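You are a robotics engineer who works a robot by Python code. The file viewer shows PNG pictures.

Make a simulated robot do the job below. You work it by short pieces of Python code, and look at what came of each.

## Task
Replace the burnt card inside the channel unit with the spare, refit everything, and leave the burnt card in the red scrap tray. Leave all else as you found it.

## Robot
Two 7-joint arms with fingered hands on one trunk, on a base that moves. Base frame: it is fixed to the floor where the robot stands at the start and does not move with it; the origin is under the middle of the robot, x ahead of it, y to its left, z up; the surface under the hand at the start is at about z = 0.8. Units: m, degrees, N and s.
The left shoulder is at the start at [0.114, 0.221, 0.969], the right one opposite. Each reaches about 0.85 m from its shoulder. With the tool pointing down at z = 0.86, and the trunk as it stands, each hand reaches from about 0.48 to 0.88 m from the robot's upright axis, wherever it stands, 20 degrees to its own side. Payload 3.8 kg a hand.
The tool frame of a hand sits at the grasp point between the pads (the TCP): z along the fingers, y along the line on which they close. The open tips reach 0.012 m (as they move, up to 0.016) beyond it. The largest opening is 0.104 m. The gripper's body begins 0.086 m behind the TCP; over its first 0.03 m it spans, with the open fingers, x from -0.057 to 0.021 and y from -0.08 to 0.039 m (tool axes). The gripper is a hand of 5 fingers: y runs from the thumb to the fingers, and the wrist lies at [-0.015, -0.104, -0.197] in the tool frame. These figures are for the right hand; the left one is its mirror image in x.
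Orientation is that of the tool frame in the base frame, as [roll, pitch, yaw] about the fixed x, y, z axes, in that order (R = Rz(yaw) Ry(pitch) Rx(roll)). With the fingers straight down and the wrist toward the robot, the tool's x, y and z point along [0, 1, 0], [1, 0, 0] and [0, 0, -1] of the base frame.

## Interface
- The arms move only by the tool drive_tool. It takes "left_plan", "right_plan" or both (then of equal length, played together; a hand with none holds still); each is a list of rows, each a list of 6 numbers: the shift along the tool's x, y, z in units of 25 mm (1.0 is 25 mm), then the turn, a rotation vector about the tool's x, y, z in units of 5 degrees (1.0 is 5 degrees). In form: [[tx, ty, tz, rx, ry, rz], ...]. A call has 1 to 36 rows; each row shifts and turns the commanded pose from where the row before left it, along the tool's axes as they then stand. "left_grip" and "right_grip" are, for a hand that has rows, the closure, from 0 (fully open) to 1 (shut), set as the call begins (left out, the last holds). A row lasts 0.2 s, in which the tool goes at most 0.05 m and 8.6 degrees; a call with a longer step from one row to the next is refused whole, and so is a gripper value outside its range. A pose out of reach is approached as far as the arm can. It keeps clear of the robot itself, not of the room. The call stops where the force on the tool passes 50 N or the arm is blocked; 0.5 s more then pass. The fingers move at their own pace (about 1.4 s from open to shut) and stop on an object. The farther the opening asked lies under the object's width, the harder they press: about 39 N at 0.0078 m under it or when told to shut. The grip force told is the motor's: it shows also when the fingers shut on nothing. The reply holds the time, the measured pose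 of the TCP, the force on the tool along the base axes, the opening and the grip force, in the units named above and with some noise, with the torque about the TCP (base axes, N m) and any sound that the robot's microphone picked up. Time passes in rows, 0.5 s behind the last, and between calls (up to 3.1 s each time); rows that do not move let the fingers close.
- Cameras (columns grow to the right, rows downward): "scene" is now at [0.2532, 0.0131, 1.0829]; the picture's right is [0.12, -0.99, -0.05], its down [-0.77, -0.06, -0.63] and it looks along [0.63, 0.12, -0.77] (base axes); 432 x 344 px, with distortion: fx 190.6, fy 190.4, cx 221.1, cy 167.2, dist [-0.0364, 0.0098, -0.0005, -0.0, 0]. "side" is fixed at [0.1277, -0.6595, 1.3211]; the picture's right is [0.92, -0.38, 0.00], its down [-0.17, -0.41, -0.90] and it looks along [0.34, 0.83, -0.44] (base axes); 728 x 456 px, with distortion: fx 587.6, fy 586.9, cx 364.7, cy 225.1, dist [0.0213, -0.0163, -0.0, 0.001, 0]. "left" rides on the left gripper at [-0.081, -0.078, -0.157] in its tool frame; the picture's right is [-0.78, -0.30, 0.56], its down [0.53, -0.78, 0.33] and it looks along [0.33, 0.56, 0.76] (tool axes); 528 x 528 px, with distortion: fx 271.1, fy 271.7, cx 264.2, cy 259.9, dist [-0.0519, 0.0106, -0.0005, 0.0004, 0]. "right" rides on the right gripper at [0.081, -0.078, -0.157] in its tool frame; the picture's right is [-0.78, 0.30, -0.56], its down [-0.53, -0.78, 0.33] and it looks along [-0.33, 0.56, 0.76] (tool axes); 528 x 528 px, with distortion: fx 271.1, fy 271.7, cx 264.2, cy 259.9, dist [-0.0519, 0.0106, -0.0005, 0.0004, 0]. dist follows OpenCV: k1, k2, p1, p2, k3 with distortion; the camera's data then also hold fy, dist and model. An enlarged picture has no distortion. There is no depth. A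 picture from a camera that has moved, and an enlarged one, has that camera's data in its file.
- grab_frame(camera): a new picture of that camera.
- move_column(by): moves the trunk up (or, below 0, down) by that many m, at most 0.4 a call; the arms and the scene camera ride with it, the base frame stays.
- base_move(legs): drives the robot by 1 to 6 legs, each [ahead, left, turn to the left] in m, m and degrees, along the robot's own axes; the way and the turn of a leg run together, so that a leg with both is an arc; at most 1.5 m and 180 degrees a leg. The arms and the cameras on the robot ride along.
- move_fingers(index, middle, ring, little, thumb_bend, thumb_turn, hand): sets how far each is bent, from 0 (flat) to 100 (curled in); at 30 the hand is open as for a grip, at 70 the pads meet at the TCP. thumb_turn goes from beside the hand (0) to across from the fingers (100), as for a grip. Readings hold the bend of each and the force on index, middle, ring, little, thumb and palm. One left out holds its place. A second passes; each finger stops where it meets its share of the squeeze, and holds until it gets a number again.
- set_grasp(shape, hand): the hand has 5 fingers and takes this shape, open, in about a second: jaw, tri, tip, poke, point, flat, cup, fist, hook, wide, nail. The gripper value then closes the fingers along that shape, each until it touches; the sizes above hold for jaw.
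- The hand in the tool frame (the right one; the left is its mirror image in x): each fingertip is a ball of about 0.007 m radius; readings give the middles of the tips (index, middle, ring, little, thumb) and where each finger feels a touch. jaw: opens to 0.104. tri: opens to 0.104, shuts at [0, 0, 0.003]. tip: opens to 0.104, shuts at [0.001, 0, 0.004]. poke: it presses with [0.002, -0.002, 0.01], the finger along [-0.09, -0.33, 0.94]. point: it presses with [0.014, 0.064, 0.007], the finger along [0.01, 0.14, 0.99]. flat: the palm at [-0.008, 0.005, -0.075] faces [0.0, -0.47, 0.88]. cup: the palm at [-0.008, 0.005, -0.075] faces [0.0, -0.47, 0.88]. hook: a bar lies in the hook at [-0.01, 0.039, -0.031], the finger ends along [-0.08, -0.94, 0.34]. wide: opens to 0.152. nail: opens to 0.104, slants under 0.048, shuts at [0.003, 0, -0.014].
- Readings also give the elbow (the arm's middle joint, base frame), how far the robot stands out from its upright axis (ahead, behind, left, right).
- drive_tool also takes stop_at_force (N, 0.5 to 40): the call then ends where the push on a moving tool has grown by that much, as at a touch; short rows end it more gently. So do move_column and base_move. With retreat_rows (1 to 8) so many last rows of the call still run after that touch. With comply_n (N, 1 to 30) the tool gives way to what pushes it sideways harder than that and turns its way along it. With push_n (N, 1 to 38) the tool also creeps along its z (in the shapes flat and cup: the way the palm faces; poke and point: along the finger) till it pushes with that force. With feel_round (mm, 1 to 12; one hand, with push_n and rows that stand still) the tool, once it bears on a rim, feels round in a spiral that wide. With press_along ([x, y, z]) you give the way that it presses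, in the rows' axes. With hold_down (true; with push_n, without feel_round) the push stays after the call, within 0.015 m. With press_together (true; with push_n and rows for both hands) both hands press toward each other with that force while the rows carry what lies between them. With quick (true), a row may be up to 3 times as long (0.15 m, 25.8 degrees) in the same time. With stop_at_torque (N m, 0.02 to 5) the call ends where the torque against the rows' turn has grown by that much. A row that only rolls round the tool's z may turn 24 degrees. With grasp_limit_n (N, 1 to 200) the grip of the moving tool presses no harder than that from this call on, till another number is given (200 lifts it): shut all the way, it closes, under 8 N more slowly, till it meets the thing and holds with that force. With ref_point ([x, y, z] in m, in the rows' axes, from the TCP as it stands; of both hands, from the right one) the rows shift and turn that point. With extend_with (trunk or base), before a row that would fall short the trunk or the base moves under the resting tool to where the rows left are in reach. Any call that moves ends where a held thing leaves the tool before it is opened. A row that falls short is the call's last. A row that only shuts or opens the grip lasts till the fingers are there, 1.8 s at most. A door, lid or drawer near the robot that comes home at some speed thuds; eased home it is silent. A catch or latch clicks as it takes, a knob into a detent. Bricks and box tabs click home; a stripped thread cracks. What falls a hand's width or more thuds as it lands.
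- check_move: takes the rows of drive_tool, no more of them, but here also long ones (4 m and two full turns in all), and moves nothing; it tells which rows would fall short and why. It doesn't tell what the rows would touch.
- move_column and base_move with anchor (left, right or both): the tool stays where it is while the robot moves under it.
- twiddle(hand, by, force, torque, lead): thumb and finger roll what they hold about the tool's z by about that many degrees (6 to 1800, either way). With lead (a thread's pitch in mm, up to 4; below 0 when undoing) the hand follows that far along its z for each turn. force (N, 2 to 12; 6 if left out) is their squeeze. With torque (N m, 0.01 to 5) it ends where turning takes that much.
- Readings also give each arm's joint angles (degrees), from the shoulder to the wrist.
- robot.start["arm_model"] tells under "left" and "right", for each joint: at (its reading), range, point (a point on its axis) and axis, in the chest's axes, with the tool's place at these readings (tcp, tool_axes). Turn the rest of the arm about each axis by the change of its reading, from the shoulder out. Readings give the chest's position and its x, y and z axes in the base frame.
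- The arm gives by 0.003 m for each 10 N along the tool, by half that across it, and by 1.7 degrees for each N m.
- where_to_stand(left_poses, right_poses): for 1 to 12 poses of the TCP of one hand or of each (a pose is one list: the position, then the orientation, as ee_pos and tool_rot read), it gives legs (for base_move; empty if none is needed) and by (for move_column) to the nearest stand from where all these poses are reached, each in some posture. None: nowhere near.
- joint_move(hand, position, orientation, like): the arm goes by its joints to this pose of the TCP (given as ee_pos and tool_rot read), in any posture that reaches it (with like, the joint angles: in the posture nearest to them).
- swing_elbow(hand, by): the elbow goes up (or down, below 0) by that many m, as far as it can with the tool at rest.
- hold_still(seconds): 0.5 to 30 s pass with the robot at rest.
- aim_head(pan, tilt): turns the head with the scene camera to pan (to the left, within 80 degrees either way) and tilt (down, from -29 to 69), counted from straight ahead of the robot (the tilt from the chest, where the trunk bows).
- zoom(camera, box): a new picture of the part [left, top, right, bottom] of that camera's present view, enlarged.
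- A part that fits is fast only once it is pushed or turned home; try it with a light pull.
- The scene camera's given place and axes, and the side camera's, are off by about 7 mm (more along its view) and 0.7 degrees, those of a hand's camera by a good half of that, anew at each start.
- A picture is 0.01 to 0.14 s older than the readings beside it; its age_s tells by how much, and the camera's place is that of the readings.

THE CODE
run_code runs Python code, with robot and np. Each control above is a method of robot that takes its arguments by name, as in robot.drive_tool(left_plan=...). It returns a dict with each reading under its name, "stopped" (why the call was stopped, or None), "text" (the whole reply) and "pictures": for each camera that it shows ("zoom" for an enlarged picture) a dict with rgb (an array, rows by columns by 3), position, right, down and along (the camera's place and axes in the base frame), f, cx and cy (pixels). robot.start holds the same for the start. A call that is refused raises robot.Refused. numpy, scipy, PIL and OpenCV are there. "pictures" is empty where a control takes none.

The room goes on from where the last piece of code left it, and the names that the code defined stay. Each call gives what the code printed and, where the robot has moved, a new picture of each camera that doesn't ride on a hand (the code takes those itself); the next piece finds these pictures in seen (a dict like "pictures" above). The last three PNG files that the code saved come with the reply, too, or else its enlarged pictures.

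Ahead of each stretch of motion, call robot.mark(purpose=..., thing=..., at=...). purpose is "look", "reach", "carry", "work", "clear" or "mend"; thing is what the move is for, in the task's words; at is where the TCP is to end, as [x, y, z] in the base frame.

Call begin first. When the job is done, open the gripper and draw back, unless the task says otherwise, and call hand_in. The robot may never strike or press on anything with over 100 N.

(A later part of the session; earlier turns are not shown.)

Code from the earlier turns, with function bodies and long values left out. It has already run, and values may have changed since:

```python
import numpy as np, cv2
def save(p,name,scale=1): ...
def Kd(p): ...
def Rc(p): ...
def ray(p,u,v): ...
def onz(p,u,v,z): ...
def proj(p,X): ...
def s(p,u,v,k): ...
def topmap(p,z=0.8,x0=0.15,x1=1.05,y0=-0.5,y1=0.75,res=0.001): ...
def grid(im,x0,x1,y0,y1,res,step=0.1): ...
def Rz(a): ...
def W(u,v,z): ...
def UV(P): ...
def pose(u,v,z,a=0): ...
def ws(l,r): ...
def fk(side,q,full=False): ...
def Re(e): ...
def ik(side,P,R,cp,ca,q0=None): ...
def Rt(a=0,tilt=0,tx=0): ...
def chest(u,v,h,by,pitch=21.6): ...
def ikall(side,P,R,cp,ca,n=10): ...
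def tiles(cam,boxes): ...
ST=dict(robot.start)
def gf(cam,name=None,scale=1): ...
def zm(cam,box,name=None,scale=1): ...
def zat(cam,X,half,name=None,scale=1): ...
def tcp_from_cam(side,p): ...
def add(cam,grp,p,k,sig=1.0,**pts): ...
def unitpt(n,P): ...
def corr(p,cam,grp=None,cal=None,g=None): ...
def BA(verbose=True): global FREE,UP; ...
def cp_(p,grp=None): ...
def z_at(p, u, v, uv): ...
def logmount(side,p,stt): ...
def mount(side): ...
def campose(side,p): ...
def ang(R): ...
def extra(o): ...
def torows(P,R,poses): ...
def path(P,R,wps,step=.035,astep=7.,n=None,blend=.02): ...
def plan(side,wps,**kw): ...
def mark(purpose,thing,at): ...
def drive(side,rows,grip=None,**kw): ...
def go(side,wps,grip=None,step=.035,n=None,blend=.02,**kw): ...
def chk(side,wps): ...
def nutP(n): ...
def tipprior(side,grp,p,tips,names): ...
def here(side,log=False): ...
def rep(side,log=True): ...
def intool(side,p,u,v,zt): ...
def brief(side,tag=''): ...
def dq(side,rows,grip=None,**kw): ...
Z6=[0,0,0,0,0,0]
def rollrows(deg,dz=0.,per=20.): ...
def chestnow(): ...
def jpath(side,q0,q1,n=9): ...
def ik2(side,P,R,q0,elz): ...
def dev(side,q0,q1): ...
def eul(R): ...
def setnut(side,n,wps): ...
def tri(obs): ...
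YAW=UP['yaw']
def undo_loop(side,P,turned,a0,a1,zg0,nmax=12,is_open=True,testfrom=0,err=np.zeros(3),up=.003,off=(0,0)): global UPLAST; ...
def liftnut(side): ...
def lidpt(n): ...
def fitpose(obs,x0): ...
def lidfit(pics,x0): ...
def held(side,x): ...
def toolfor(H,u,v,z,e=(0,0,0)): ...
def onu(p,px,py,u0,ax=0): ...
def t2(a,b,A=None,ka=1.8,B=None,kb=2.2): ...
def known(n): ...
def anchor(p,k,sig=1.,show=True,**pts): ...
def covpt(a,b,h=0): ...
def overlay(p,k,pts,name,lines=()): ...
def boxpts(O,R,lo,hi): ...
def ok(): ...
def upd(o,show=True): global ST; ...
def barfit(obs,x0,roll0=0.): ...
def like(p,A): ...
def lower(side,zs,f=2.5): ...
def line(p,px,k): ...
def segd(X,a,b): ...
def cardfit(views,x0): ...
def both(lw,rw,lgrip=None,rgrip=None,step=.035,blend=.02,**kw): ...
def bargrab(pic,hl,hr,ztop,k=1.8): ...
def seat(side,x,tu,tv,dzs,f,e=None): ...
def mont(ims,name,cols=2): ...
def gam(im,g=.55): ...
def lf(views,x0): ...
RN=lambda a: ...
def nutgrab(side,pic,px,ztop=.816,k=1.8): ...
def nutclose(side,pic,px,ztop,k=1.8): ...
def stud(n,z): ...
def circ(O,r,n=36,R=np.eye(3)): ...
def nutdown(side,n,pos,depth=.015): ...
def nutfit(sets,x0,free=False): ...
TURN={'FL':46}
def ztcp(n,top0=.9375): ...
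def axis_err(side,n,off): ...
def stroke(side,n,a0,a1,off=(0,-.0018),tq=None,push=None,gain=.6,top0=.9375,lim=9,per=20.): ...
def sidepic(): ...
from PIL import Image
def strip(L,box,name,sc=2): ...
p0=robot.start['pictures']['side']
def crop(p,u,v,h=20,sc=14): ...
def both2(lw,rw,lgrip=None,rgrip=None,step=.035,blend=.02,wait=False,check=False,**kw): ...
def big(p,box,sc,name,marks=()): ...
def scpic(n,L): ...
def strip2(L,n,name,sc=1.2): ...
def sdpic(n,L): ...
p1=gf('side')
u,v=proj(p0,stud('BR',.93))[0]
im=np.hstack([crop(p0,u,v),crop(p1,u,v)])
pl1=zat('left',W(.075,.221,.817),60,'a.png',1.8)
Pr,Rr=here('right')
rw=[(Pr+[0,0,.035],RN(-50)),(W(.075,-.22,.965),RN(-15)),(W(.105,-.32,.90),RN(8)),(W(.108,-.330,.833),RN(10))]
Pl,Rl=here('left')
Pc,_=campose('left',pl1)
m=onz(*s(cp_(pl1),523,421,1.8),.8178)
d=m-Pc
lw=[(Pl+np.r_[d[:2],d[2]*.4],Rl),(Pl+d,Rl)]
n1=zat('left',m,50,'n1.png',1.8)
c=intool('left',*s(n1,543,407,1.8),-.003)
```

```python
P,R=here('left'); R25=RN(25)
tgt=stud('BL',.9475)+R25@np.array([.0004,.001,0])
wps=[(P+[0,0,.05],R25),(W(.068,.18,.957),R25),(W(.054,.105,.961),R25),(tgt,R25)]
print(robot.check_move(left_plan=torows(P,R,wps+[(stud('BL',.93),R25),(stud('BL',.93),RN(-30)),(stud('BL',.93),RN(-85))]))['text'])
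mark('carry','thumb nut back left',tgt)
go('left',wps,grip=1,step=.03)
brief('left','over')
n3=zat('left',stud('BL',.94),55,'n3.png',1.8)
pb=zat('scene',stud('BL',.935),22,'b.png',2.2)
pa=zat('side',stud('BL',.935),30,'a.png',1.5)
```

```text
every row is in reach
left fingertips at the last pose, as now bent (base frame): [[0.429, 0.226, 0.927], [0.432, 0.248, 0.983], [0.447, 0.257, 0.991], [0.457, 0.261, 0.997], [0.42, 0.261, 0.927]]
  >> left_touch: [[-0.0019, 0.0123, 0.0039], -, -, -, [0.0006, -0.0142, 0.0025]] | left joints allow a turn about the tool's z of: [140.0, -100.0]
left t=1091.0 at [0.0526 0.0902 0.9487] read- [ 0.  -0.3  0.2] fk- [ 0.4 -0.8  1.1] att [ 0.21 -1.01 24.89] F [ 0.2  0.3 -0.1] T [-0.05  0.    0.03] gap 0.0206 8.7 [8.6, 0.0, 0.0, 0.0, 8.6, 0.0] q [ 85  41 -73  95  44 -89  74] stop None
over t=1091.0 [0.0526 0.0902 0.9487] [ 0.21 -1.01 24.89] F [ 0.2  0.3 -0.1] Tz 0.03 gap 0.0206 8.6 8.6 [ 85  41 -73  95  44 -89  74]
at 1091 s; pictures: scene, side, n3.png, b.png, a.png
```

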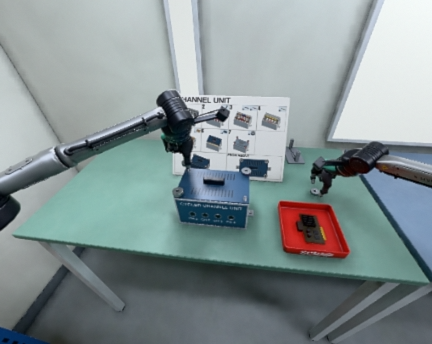

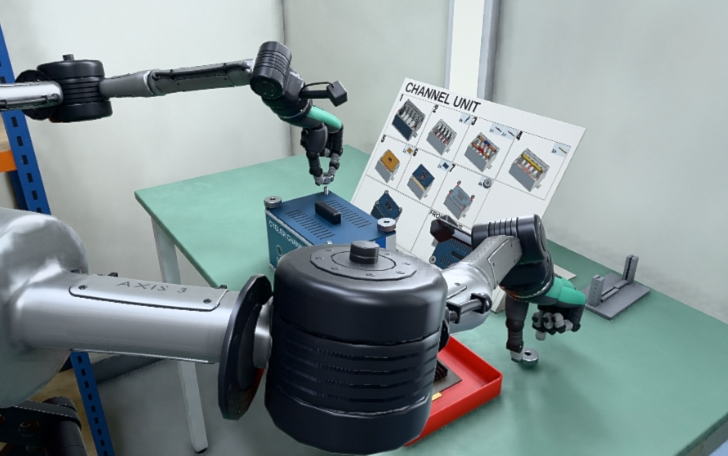

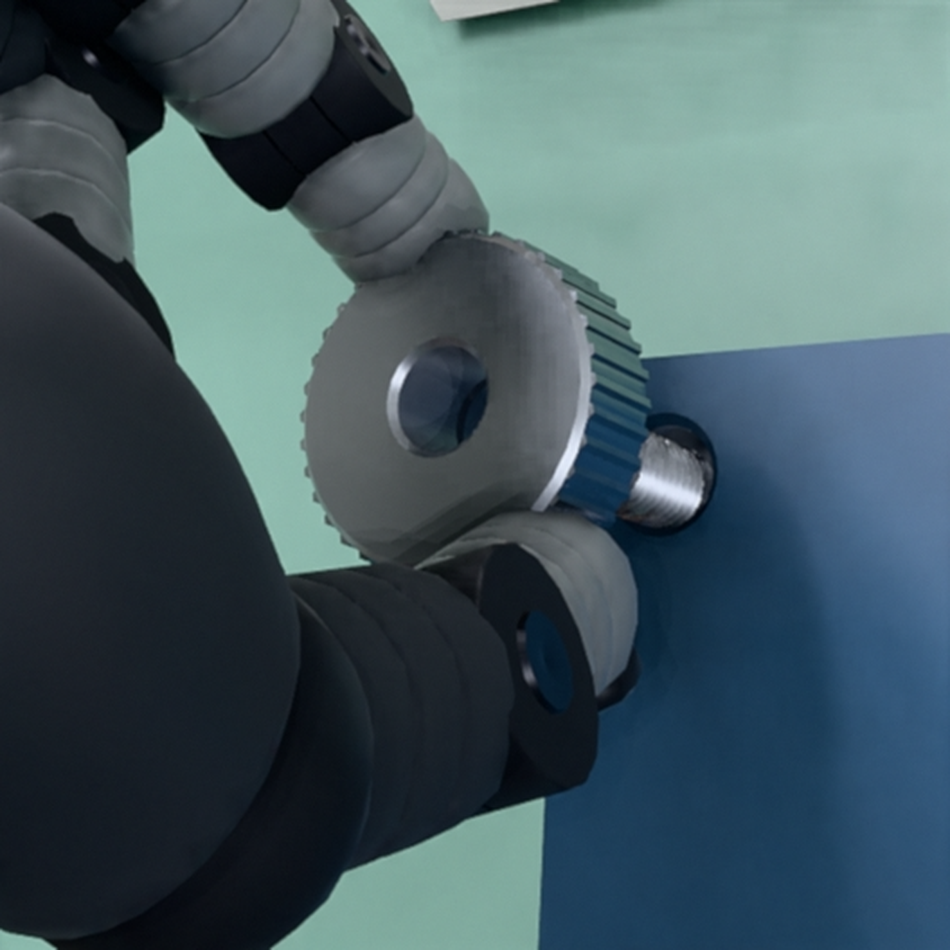

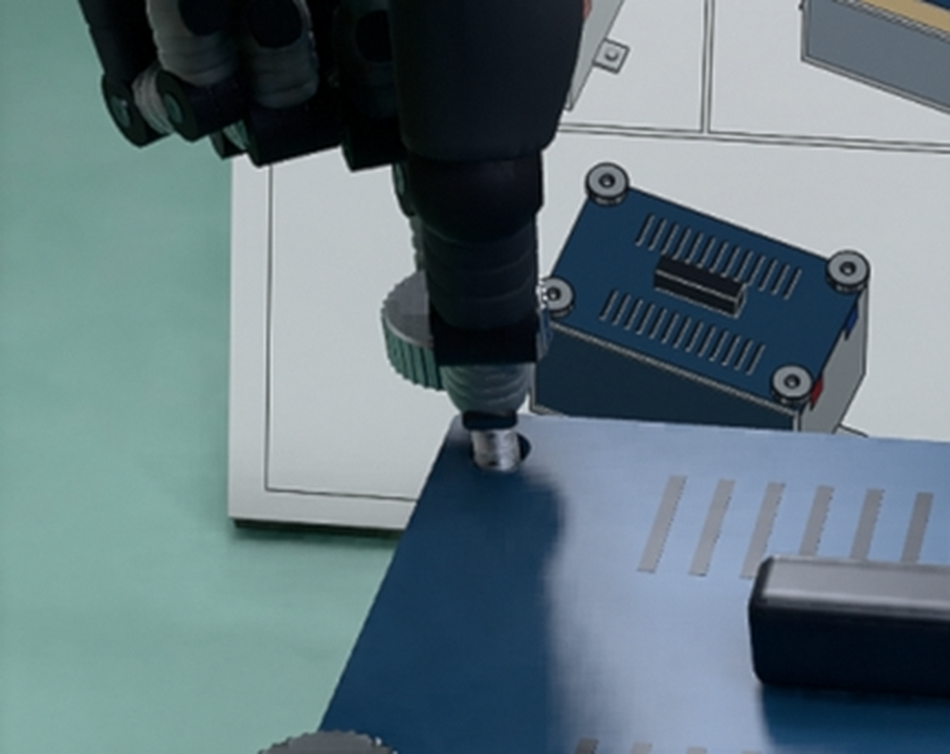

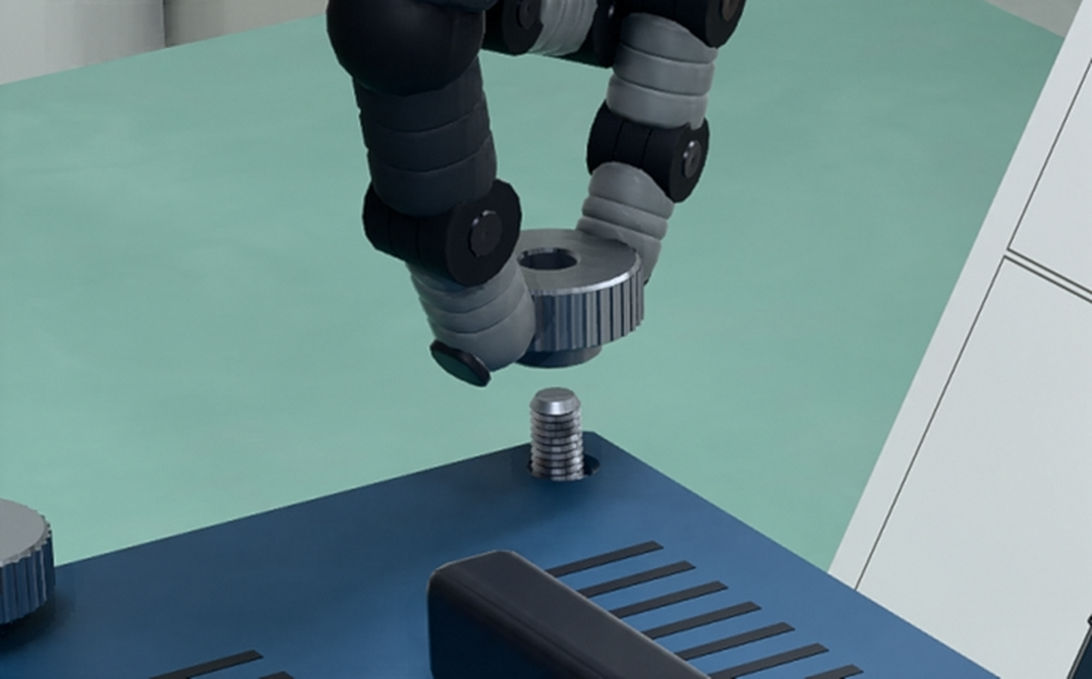

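```python
A=anchor(pa,1.5,pBL=(555,394))
H=cp_(n3); B=cp_(pb)
print('lid hole side',UV(onz(*s(A,564,465,1.5),.917)),'hand',UV(onz(*s(H,664,474,1.8),.917)),'scene',UV(onz(*s(B,500,451,2.2),.917)))
for z in (.917,.922,.9284,.9516): print(z,(proj(B,stud('BL',z))[0]+.5)*2.2-.5,(proj(H,stud('BL',z))[0]+.5)*1.8-.5,(proj(A,stud('BL',z))[0]+.5)*1.5-.5)
print('nut hand+side',t2((438,397),(548,258),H,1.8,A,1.5))
for zt in (-.002,-.003,-.004): print(np.round(intool('left',*s(n3,438,397,1.8),zt)*1e3,1))
big(B,(150,90,280,230),7,'o1.png',circ(stud('BL',.917),.004,16)+circ(stud('BL',.9516),.0138,24))
big(H,(150,110,420,340),4,'o2.png',circ(stud('BL',.917),.004,16)+circ(stud('BL',.92),.004,16)+circ(stud('BL',.9516),.0048,16)+circ(stud('BL',.9516),.0138,24))
big(A,(290,130,450,340),5,'o3.png',circ(stud('BL',.917),.004,16)+circ(stud('BL',.9366),.007,16)+circ(stud('BL',.9516),.0048,16)+circ(stud('BL',.9516),.0138,24))
```

```text
anchor before [-1.3  3.1] after [-0.  0.] [-0.  -0.  -0.1] [-0.03  0.02  0.01]
lid hole side [0.0514 0.0869 0.917 ] hand [0.0512 0.0882 0.917 ] scene [0.0521 0.0879 0.917 ]
0.917 [496.2325 453.9423] [661.8805 474.8665] [557.8732 462.4038]
0.922 [492.8836 432.4802] [635.1309 464.2299] [556.611  432.4979]
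0.9284 [488.5454 404.6779] [599.4692 450.0494] [554.9874 394.0293]
0.9516 [472.3154 300.6651] [454.9642 392.5887] [549.0256 252.7741]
nut hand+side (array([0.0518, 0.0908, 0.9499]), [0.5, 0.5])
[ 0.8 -1.1 -2. ]
[ 0.2 -1.6 -3. ]
[-0.3 -2.1 -4. ]
at 1091 s; pictures: o1.png, o2.png, o3.png
```

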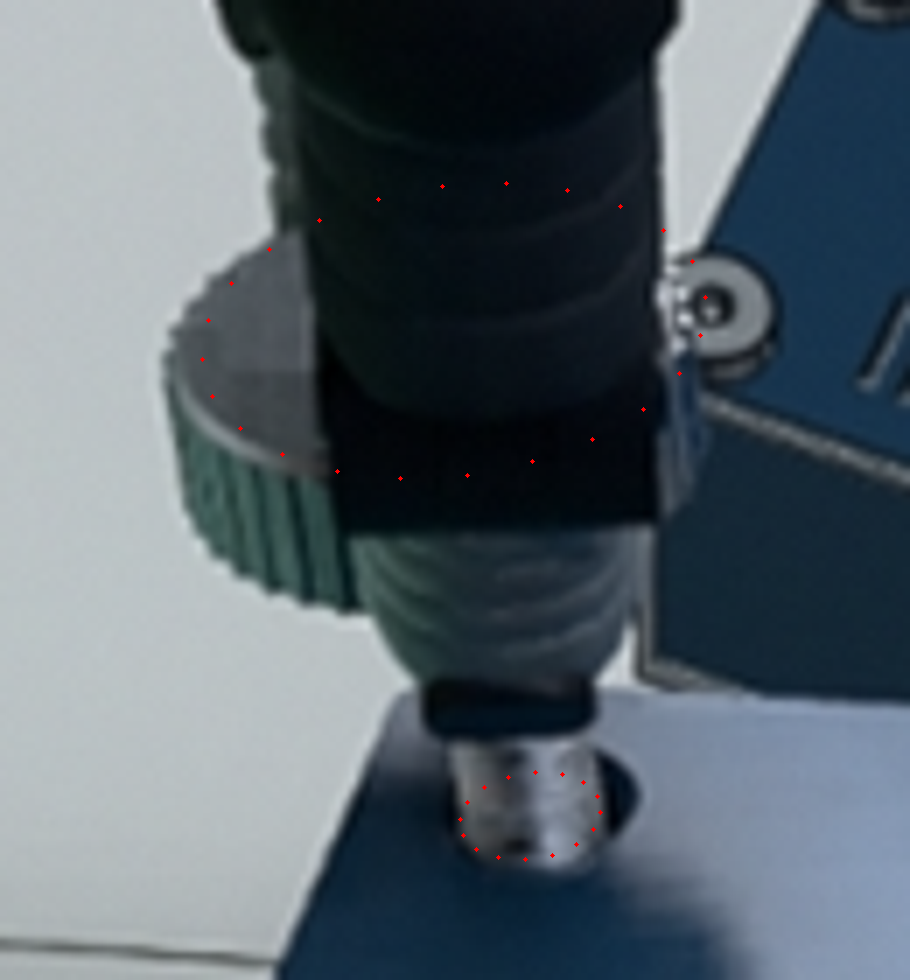

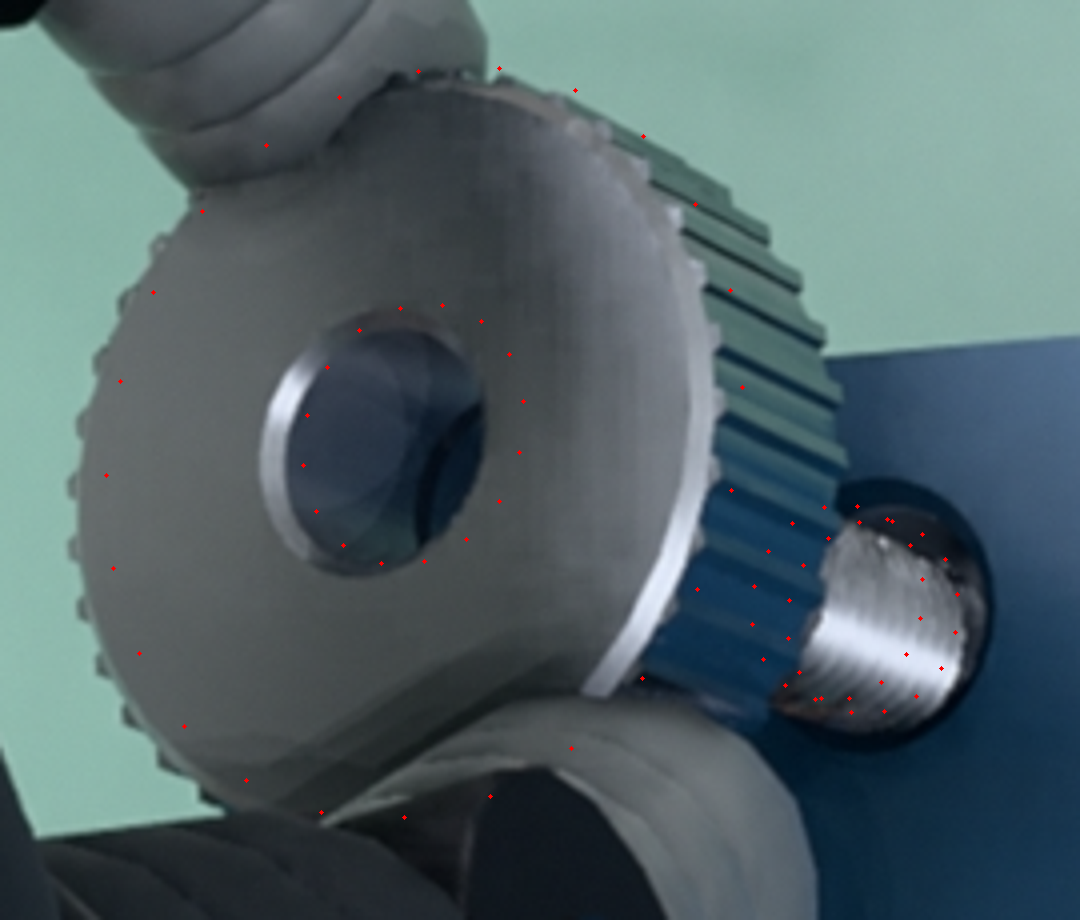

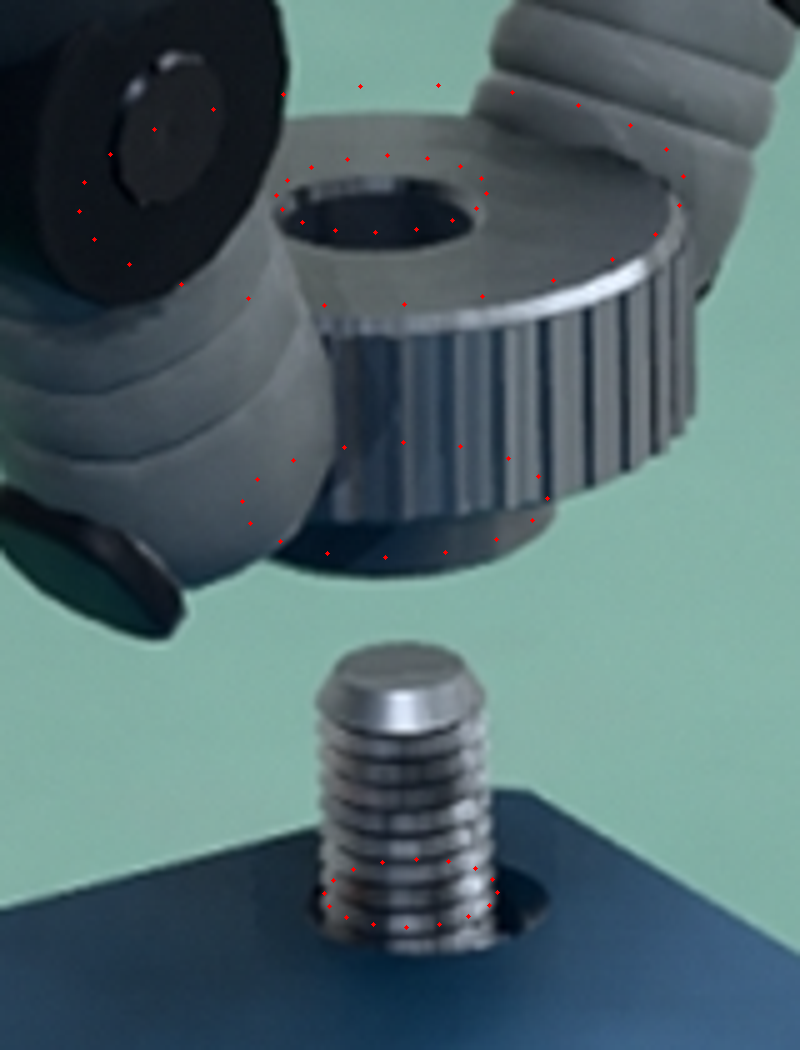

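```python
P1=nutdown('left','BL',(.0521,.0906,.9502),depth=.0135)
n3=zat('left',stud('BL',.94),55,'n3.png',1.8)
pa=zat('side',stud('BL',.935),30,'a.png',1.5)
```

```text
shift [-0.9 -2.2  0. ]
down t=1093.2 [0.0528 0.087  0.9352] [ 0.07 -1.   24.88] F [-0.5  1.2  1.4] Tz 0.02 gap 0.0203 9.0 8.9 [ 84  41 -74  95  43 -88  75] 
sank 13.5 nut top 0.9367
at 1093 s; pictures: scene, side, n3.png, a.png
```

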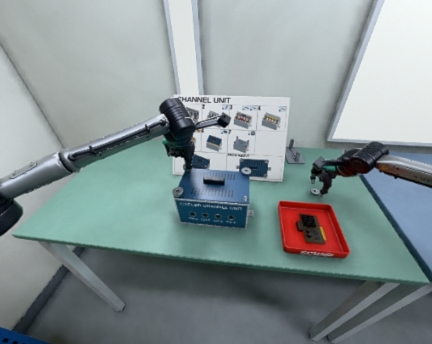

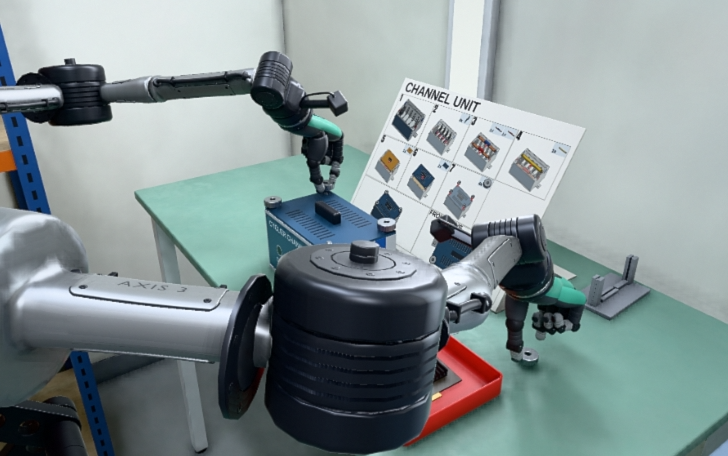

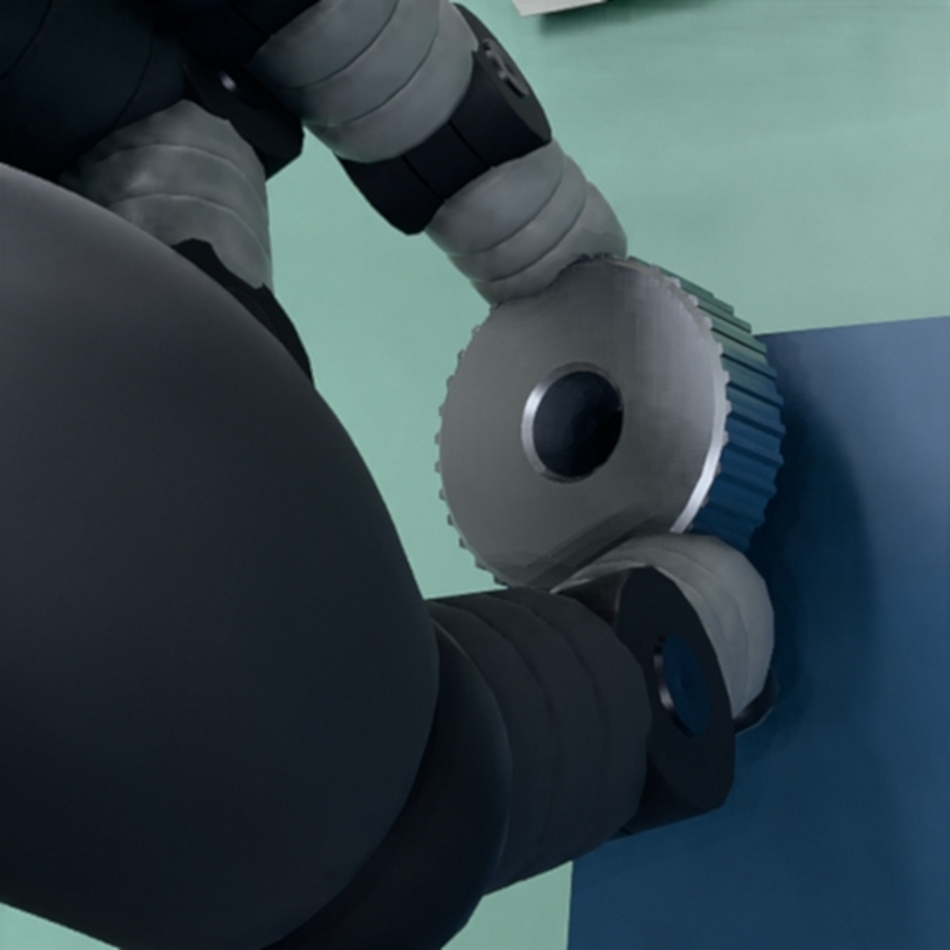

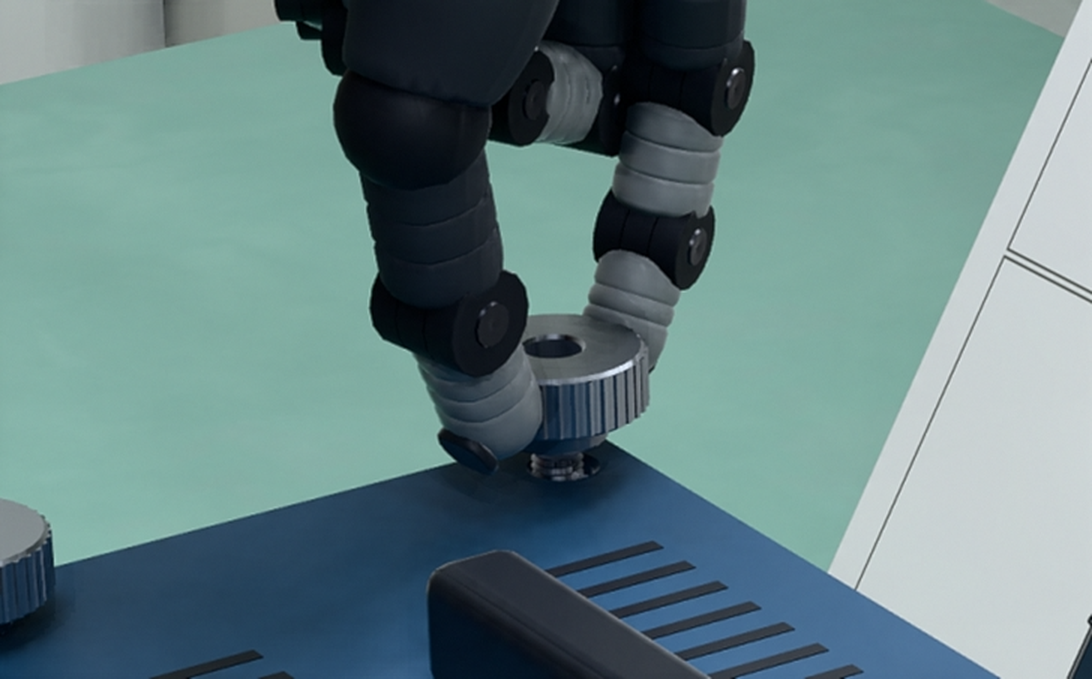

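```python
mark('work','thumb nut back left: screw on',stud('BL',.93))
SS=[]; sdpic('BL',SS)
dq('left',[[0,0,0,0,0,x] for x in (1.4,2.4,3.2,3.4,3.4,3.4,3.0,1.8)],push_n=3,ref_point=[0,-.0016,0])
brief('left','stroke1'); TURN['BL']=110; sdpic('BL',SS)
for i in range(2):
    okk=stroke('left','BL',25,-85); sdpic('BL',SS)
    if not okk: break
strip(SS,(280,180,460,340),'strip.png',1.9)
pb=zat('scene',stud('BL',.935),22,'b.png',2.2)
```

```text
stroke1 t=1095.2 [0.0515 0.0852 0.9344] [  0.9    0.1  -84.97] F [-0.9  4.   0.7] Tz 0.03 gap 0.0206 7.6 11.1 [ 82  35 -62  59 102 -83 -66] 
BL 219 e=[1.3 1.3] z=0.9334 t=1102.0 [0.0504 0.0868 0.9336] [  1.07   0.12 -84.91] F [-0.7  2.9 -0.2] Tz 0.04 gap 0.021 7.1 9.6 [ 82  36 -61  60 102 -83 -66] 
BL 329 e=[-0.4  1.9] z=0.9333 t=1108.1 [0.0497 0.0852 0.9328] [  1.07   0.33 -85.03] F [-3.  -0.1  0. ] Tz 0.04 gap 0.0228 7.7 8.6 [ 83  36 -63  60 103 -82 -66]
at 1108 s; pictures: scene, side, strip.png, b.png
```

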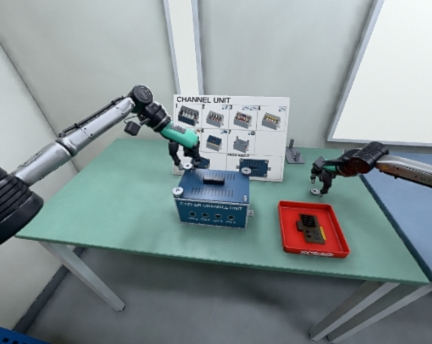

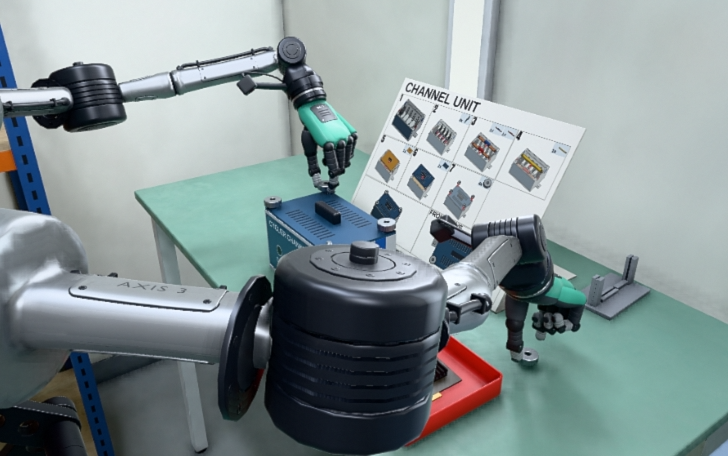

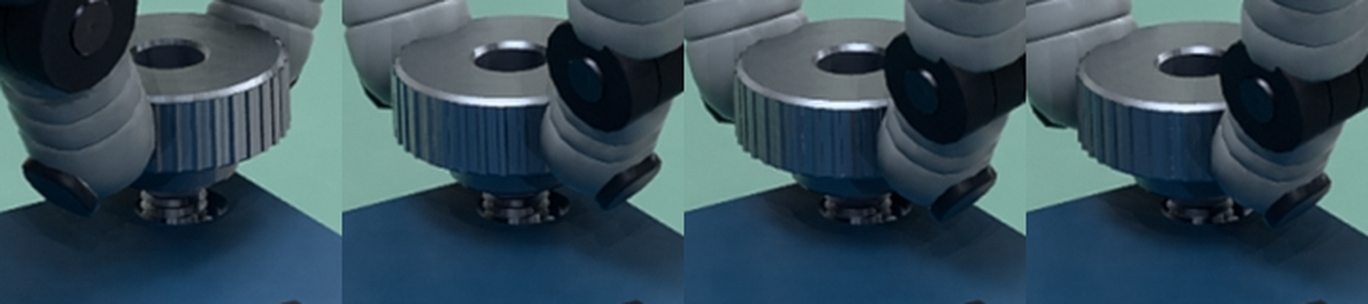

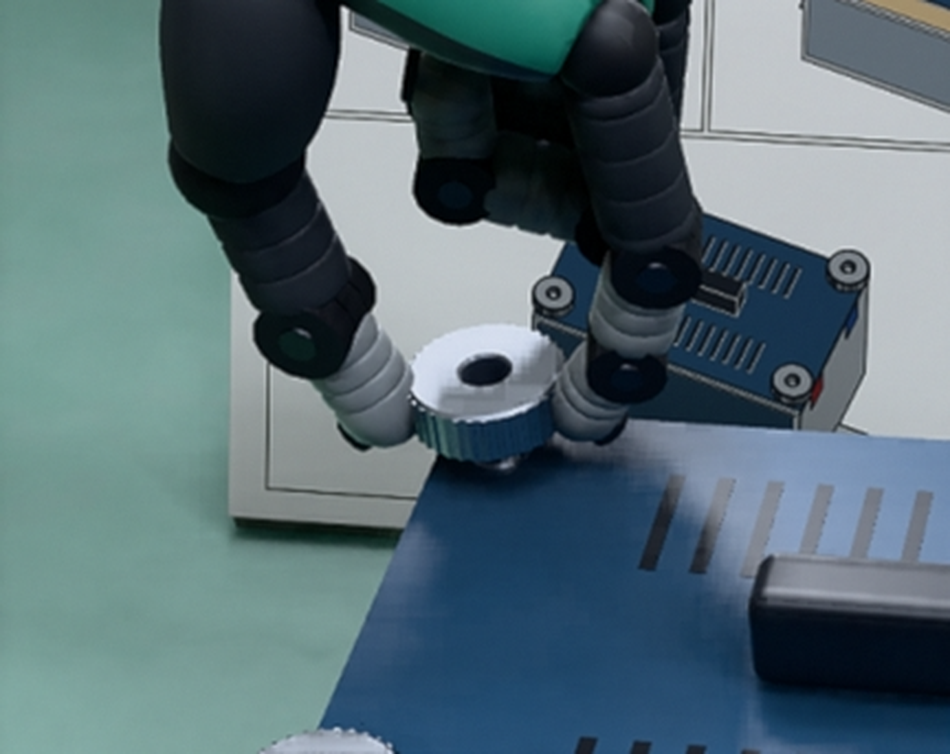

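```python
good=True
for i in range(10):
    good=stroke('left','BL',25,-85); sdpic('BL',SS)
    if not good or abs(ST['left_ft_torque'][2])>.12: good=False; break
if good:
    for i in range(3):
        good=stroke('left','BL',25,-85,tq=.19,per=14.,lim=14); sdpic('BL',SS)
        if not good or abs(ST['left_ft_torque'][2])>.12: break
print(ST['left_touch'],ST['left_ft_torque'])
strip(SS[6::3]+SS[-1:],(280,180,460,340),'strip.png',1.6)
n3=zat('left',stud('BL',.93),55,'n3.png',1.8)
p1=gf('side'); u,v=proj(p0,stud('BL',.93))[0]
im=np.hstack([crop(p0,u,v),crop(p1,u,v)])
for y in range(0,im.shape[0],28): im[y,::4]=[255,255,0]
Image.fromarray(im).save('cmp.png')
```

```text
BL 439 e=[-0.2  0.7] z=0.9334 t=1114.1 [0.0509 0.0839 0.9327] [  1.11   0.12 -84.95] F [-3.3 -1.1  0.2] Tz 0.05 gap 0.0181 8.9 8.6 [ 84  36 -64  59 104 -82 -66] 
BL 549 e=[-0.7 -1.1] z=0.9324 t=1120.4 [0.0529 0.0853 0.9322] [  1.27  -0.09 -85.03] F [-2.2 -3.3 -0.9] Tz 0.06 gap 0.0192 10.0 7.1 [ 84  36 -64  59 104 -82 -67] 
BL 659 e=[-0.5 -1.7] z=0.9330 t=1126.4 [0.0532 0.0863 0.9325] [  1.32   0.09 -84.98] F [ 4.  -3.   0.9] Tz 0.05 gap 0.0202 8.9 6.2 [ 84  36 -66  59 106 -81 -67] 
BL 769 e=[ 1. -1.] z=0.9330 t=1133.0 [0.0518 0.0874 0.9322] [  1.28   0.24 -85.24] F [ 4.  -1.7  0.5] Tz 0.04 gap 0.0196 9.5 7.2 [ 85  37 -67  59 106 -81 -67] 
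BL 879 e=[ 1.8 -1.3] z=0.9317 t=1140.0 [0.0507 0.0858 0.9317] [  1.03  -0.1  -84.9 ] F [ 3.6 -1.7  0. ] Tz -0.01 gap 0.0199 8.7 6.7 [ 85  37 -67  60 106 -80 -66] 
BL 989 e=[ 1.2 -2.1] z=0.9312 t=1146.0 [0.0529 0.0866 0.9312] [  1.34  -0.17 -84.8 ] F [ 5.9 -3.1 -0.2] Tz 0.02 gap 0.0212 9.3 6.1 [ 85  37 -68  60 107 -80 -67] 
BL 1099 e=[ 1.8 -2.4] z=0.9309 t=1153.3 [0.0517 0.0877 0.9308] [  1.44  -0.22 -85.23] F [ 4.2 -0.8  0.9] Tz 0.06 gap 0.0199 9.1 7.7 [ 85  37 -68  60 108 -80 -67] 
BL 1209 e=[ 2.6 -0.5] z=0.9314 t=1160.7 [0.0498 0.0873 0.9307] [  0.89   0.07 -85.07] F [4.  1.5 0.3] Tz 0.02 gap 0.0243 6.4 7.0 [ 85  37 -68  60 107 -80 -67] 
BL 1320 e=[ 0.7 -0.3] z=0.9304 t=1167.0 [0.0503 0.0867 0.9304] [  1.11   0.15 -85.03] F [ 1.1  0.8 -0.4] Tz -0.01 gap 0.0228 3.1 3.1 [ 86  37 -71  60 109 -79 -67] 
BL 1430 e=[ 0.4 -0.9] z=0.9287 t=1172.8 [0.0514 0.0861 0.9294] [  0.93   0.   -84.96] F [ 0.8 -2.3  0.7] Tz 0.03 gap 0.0232 4.0 2.5 [ 87  37 -72  59 110 -79 -67] 
BL 1540 e=[ 0.5 -0.8] z=0.9304 t=1179.2 [0.051  0.087  0.9297] [  0.94  -0.05 -84.99] F [ 1.2  0.  -0.5] Tz -0.02 gap 0.0199 12.1 11.5 [ 88  38 -73  59 111 -78 -68] 
  >> stopped in row 9 (left hand): the torque grew by the amount asked; the commanded pose is now the measured one
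BL 1627 e=[-0.4 -0. ] z=0.9298 t=1185.8 [0.0491 0.085  0.9291] [  0.38  -0.35 -61.68] F [-5.  -2.8 -1.4] Tz 0.10 gap 0.0222 10.9 14.2 [ 88  46 -77  76 103 -63 -38] stopped in row 9 (left hand): the torque grew by the amount asked; the commanded pose is now the measured one
[[0.0004, 0.0109, 0.0031], None, None, None, [-0.0011, -0.0149, 0.0028]] [-0.02, 0.0, 0.1]
at 1186 s; pictures: scene, side, strip.png, n3.png, cmp.png
```

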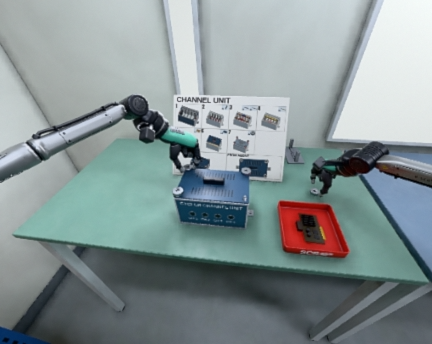

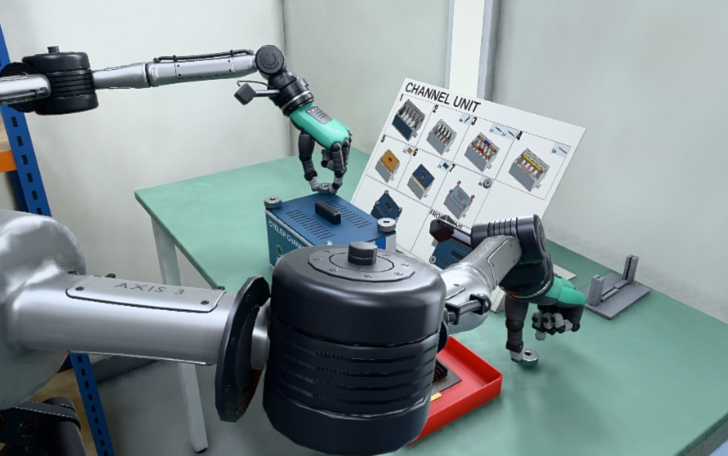

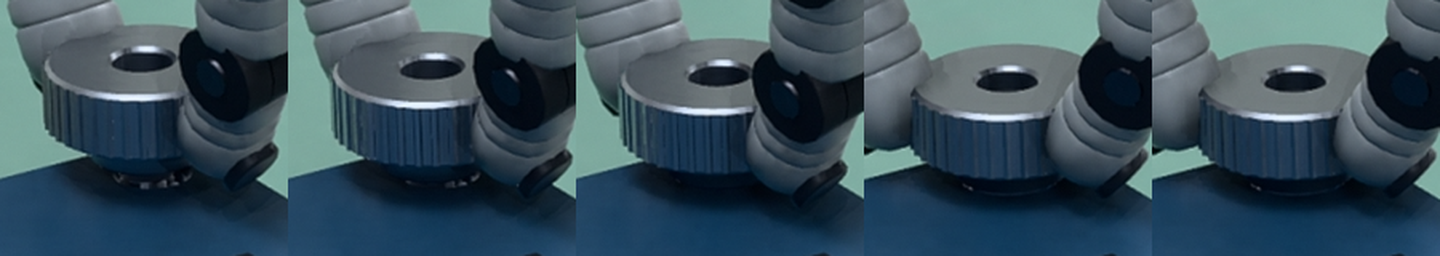

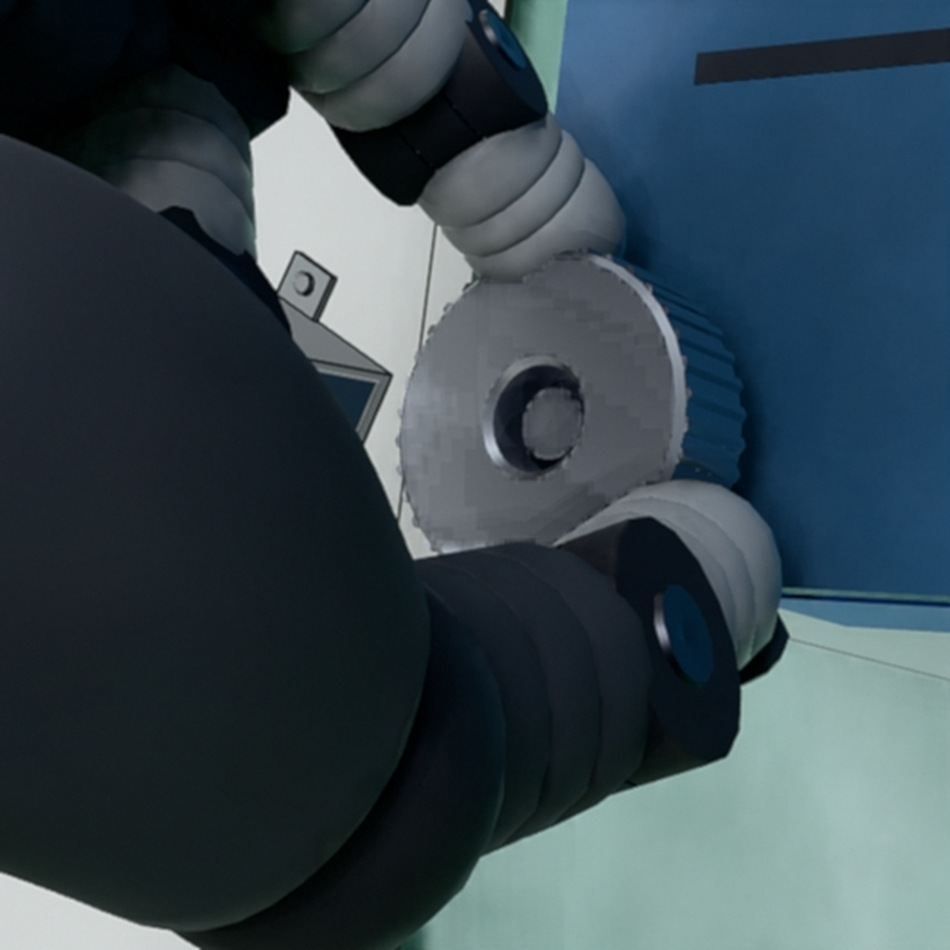

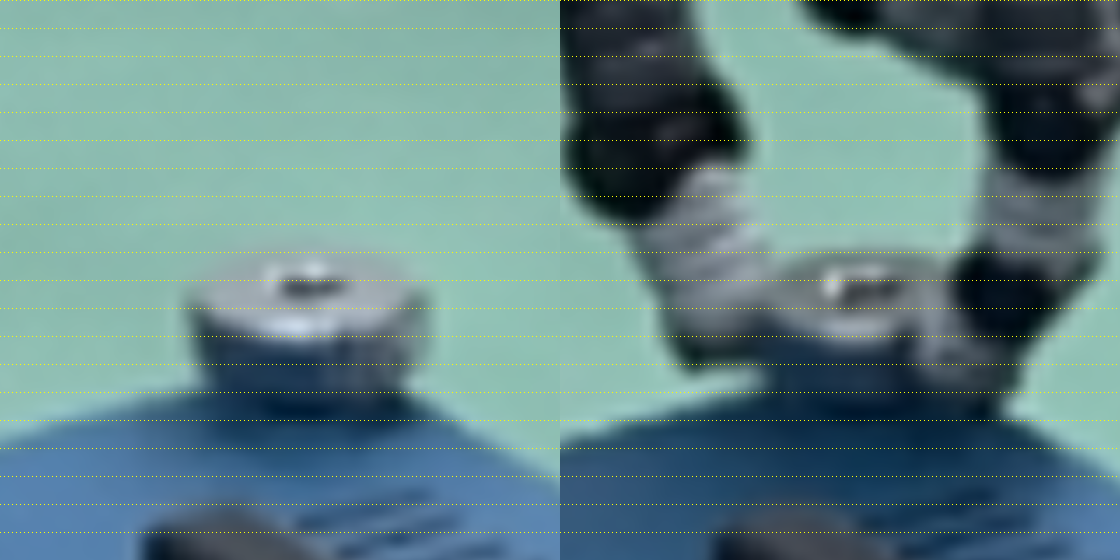

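```python
dq('left',[[0,0,0,0,0,.6]]*5,grip=1,grasp_limit_n=14,stop_at_torque=.13,ref_point=[0,-.002,0])
brief('left','snug'); print(ST['left_touch'],ST['left_ft_torque'])
pr1=zat('right',W(.108,-.33,.817),60,'c.png',1.8); brief('right')
```

```text
>> stopped in row 5 (left hand): the torque grew by the amount asked; the commanded pose is now the measured one
snug t=1187.7 [0.0462 0.0841 0.9295] [  0.41  -0.64 -74.86] F [-6.1  0.6 -0.1] Tz 0.23 gap 0.021 10.2 16.3 [ 87  42 -74  68 109 -71 -55] stopped in row 5 (left hand): the torque grew by the amount asked; the commanded pose is now the measured one
[[-0.0016, 0.0093, 0.0024], None, None, None, [-0.0001, -0.0156, 0.0019]] [-0.02, 0.01, 0.23]
 t=1187.7 [ 0.1065 -0.3303  0.8331] [-0.07 -0.86  9.99] F [-0.7  0.8  0.2] Tz 0.00 gap 0.044 0.0 0.0 [  92   44 -100   75 -110   41 -147] stopped in row 5 (left hand): the torque grew by the amount asked; the commanded pose is now the measured one
at 1188 s; pictures: scene, side, c.png
```

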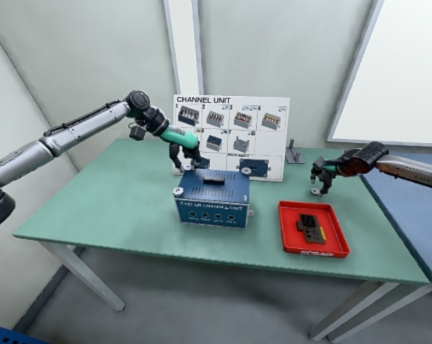

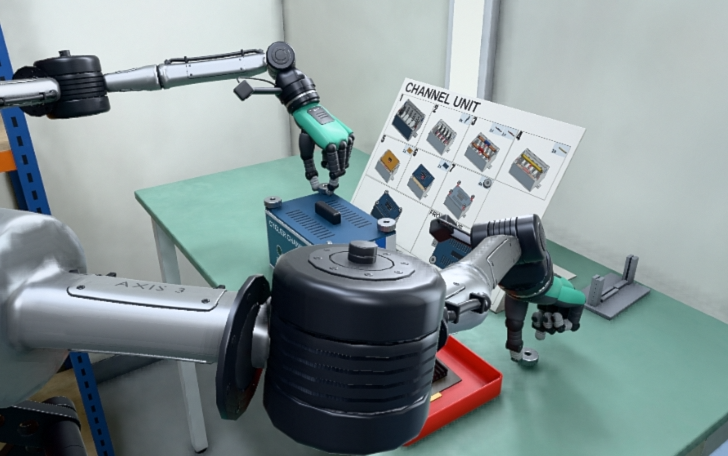

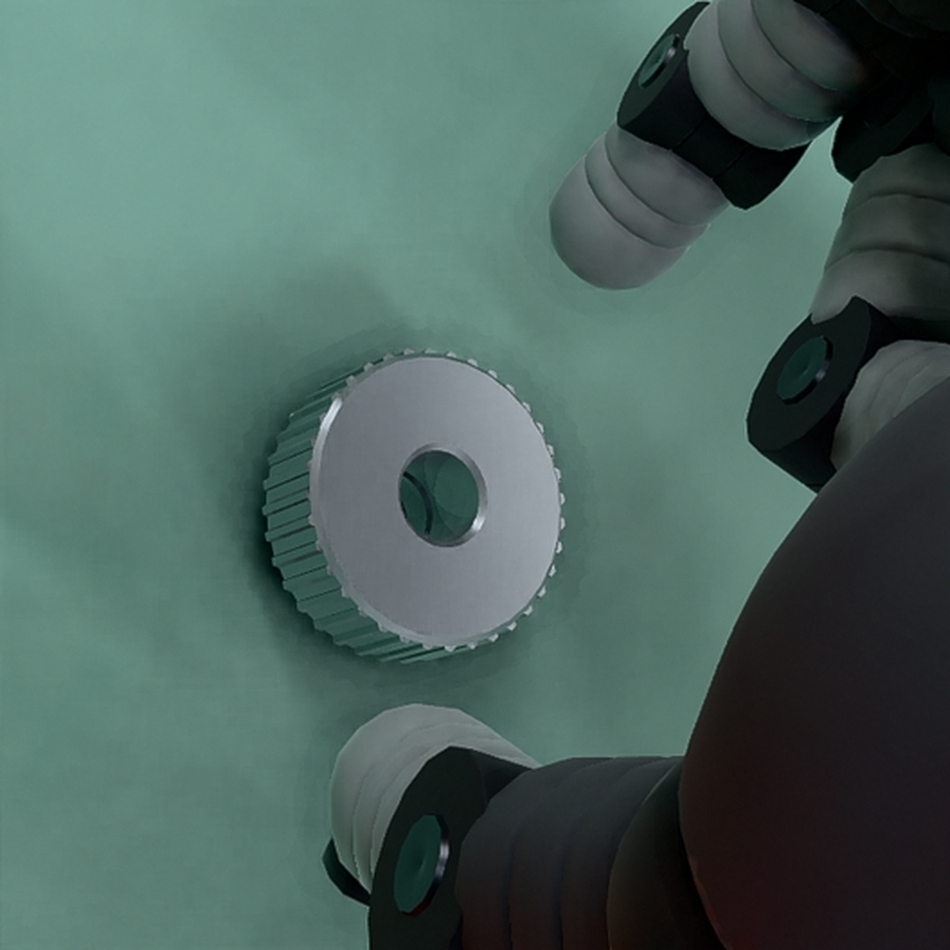

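```python
Pr,Rr=here('right'); Pc,_=campose('right',pr1)
m=onz(*s(cp_(pr1),443,495,1.8),.8168); d=m-Pc; d[2]=.8168-.003-Pr[2]; print(UV(m),np.round(Rz(YAW).T@d*1e3,1))
rw=[(Pr+np.r_[d[:2],d[2]*.4],Rr),(Pr+d,Rr)]
Pl,Rl=here('left')
lw=[(Pl+[0,0,.04],Rl),(W(0,.20,1.0),RN(-55)),(W(-.06,.31,1.02),RN(-30))]
both2(lw,rw,wait=True,check=True)
mark('reach','thumb nut front right',Pr+d)
both2(lw,rw,lgrip=.56,rgrip=.58,wait=True,blend=.015)
brief('right')
n1=zat('right',m,50,'n1.png',1.8)
pb=zat('scene',stud('BL',.935),22,'b.png',2.2)
```

```text
[ 0.1067 -0.3296  0.8168] [  0.2   0.5 -19.3]
11 every row is in reach
left fingertips at the last pose, as now bent (base frame): [[0.284, 0.429, 1.018], [0.273, 0.445, 1.078], [0.276, 0.462, 1.086], [0.278, 0.473, 1.091], [0.254, 0.439, 1.018]]
right fingertips at the last pose, as now bent (base frame): [[0.594, -0.144, 0.811], [0.567, -0.165, 0.862], [0.57, -0.181, 0.871], [0.573, -0.192, 0.877], [0.54, -0.167, 0.811]]
  >> left joints allow a turn about the tool's z of: [90.0, -200.0] | right joints allow a turn about the tool's z of: [100.0, -10.0]
left t=1192.1 at [-0.0571  0.309   1.02  ] read- [-0.1  0.5  0.6] fk- [ 0.1  0.9 -0.2] att [  0.17  -1.02 -30.12] F [-0.5  0.2  0.5] T [ 0.01  0.03 -0.02] gap 0.0466 0.1 [0.0, 0.1, 0.0, 0.0, 0.0, 0.0] q [ 87  86 -67  98 103 -66 -20] stop None
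right t=1192.1 at [ 0.1066 -0.3298  0.8145] read- [0.3 0.3 0.2] fk- [-0.   0.5 -1.6] att [-0.1  -0.83 10.01] F [ 0.6 -0.   0.5] T [-0.01  0.    0.  ] gap 0.044 0.1 [0.0, 0.0, 0.1, 0.0, 0.1, 0.1] q [  90   43 -101   74 -112   39 -147] stop None
 t=1192.1 [ 0.1066 -0.3298  0.8145] [-0.1  -0.83 10.01] F [ 0.6 -0.   0.5] Tz 0.00 gap 0.044 0.0 0.1 [  90   43 -101   74 -112   39 -147]
at 1192 s; pictures: scene, side, n1.png, b.png
```

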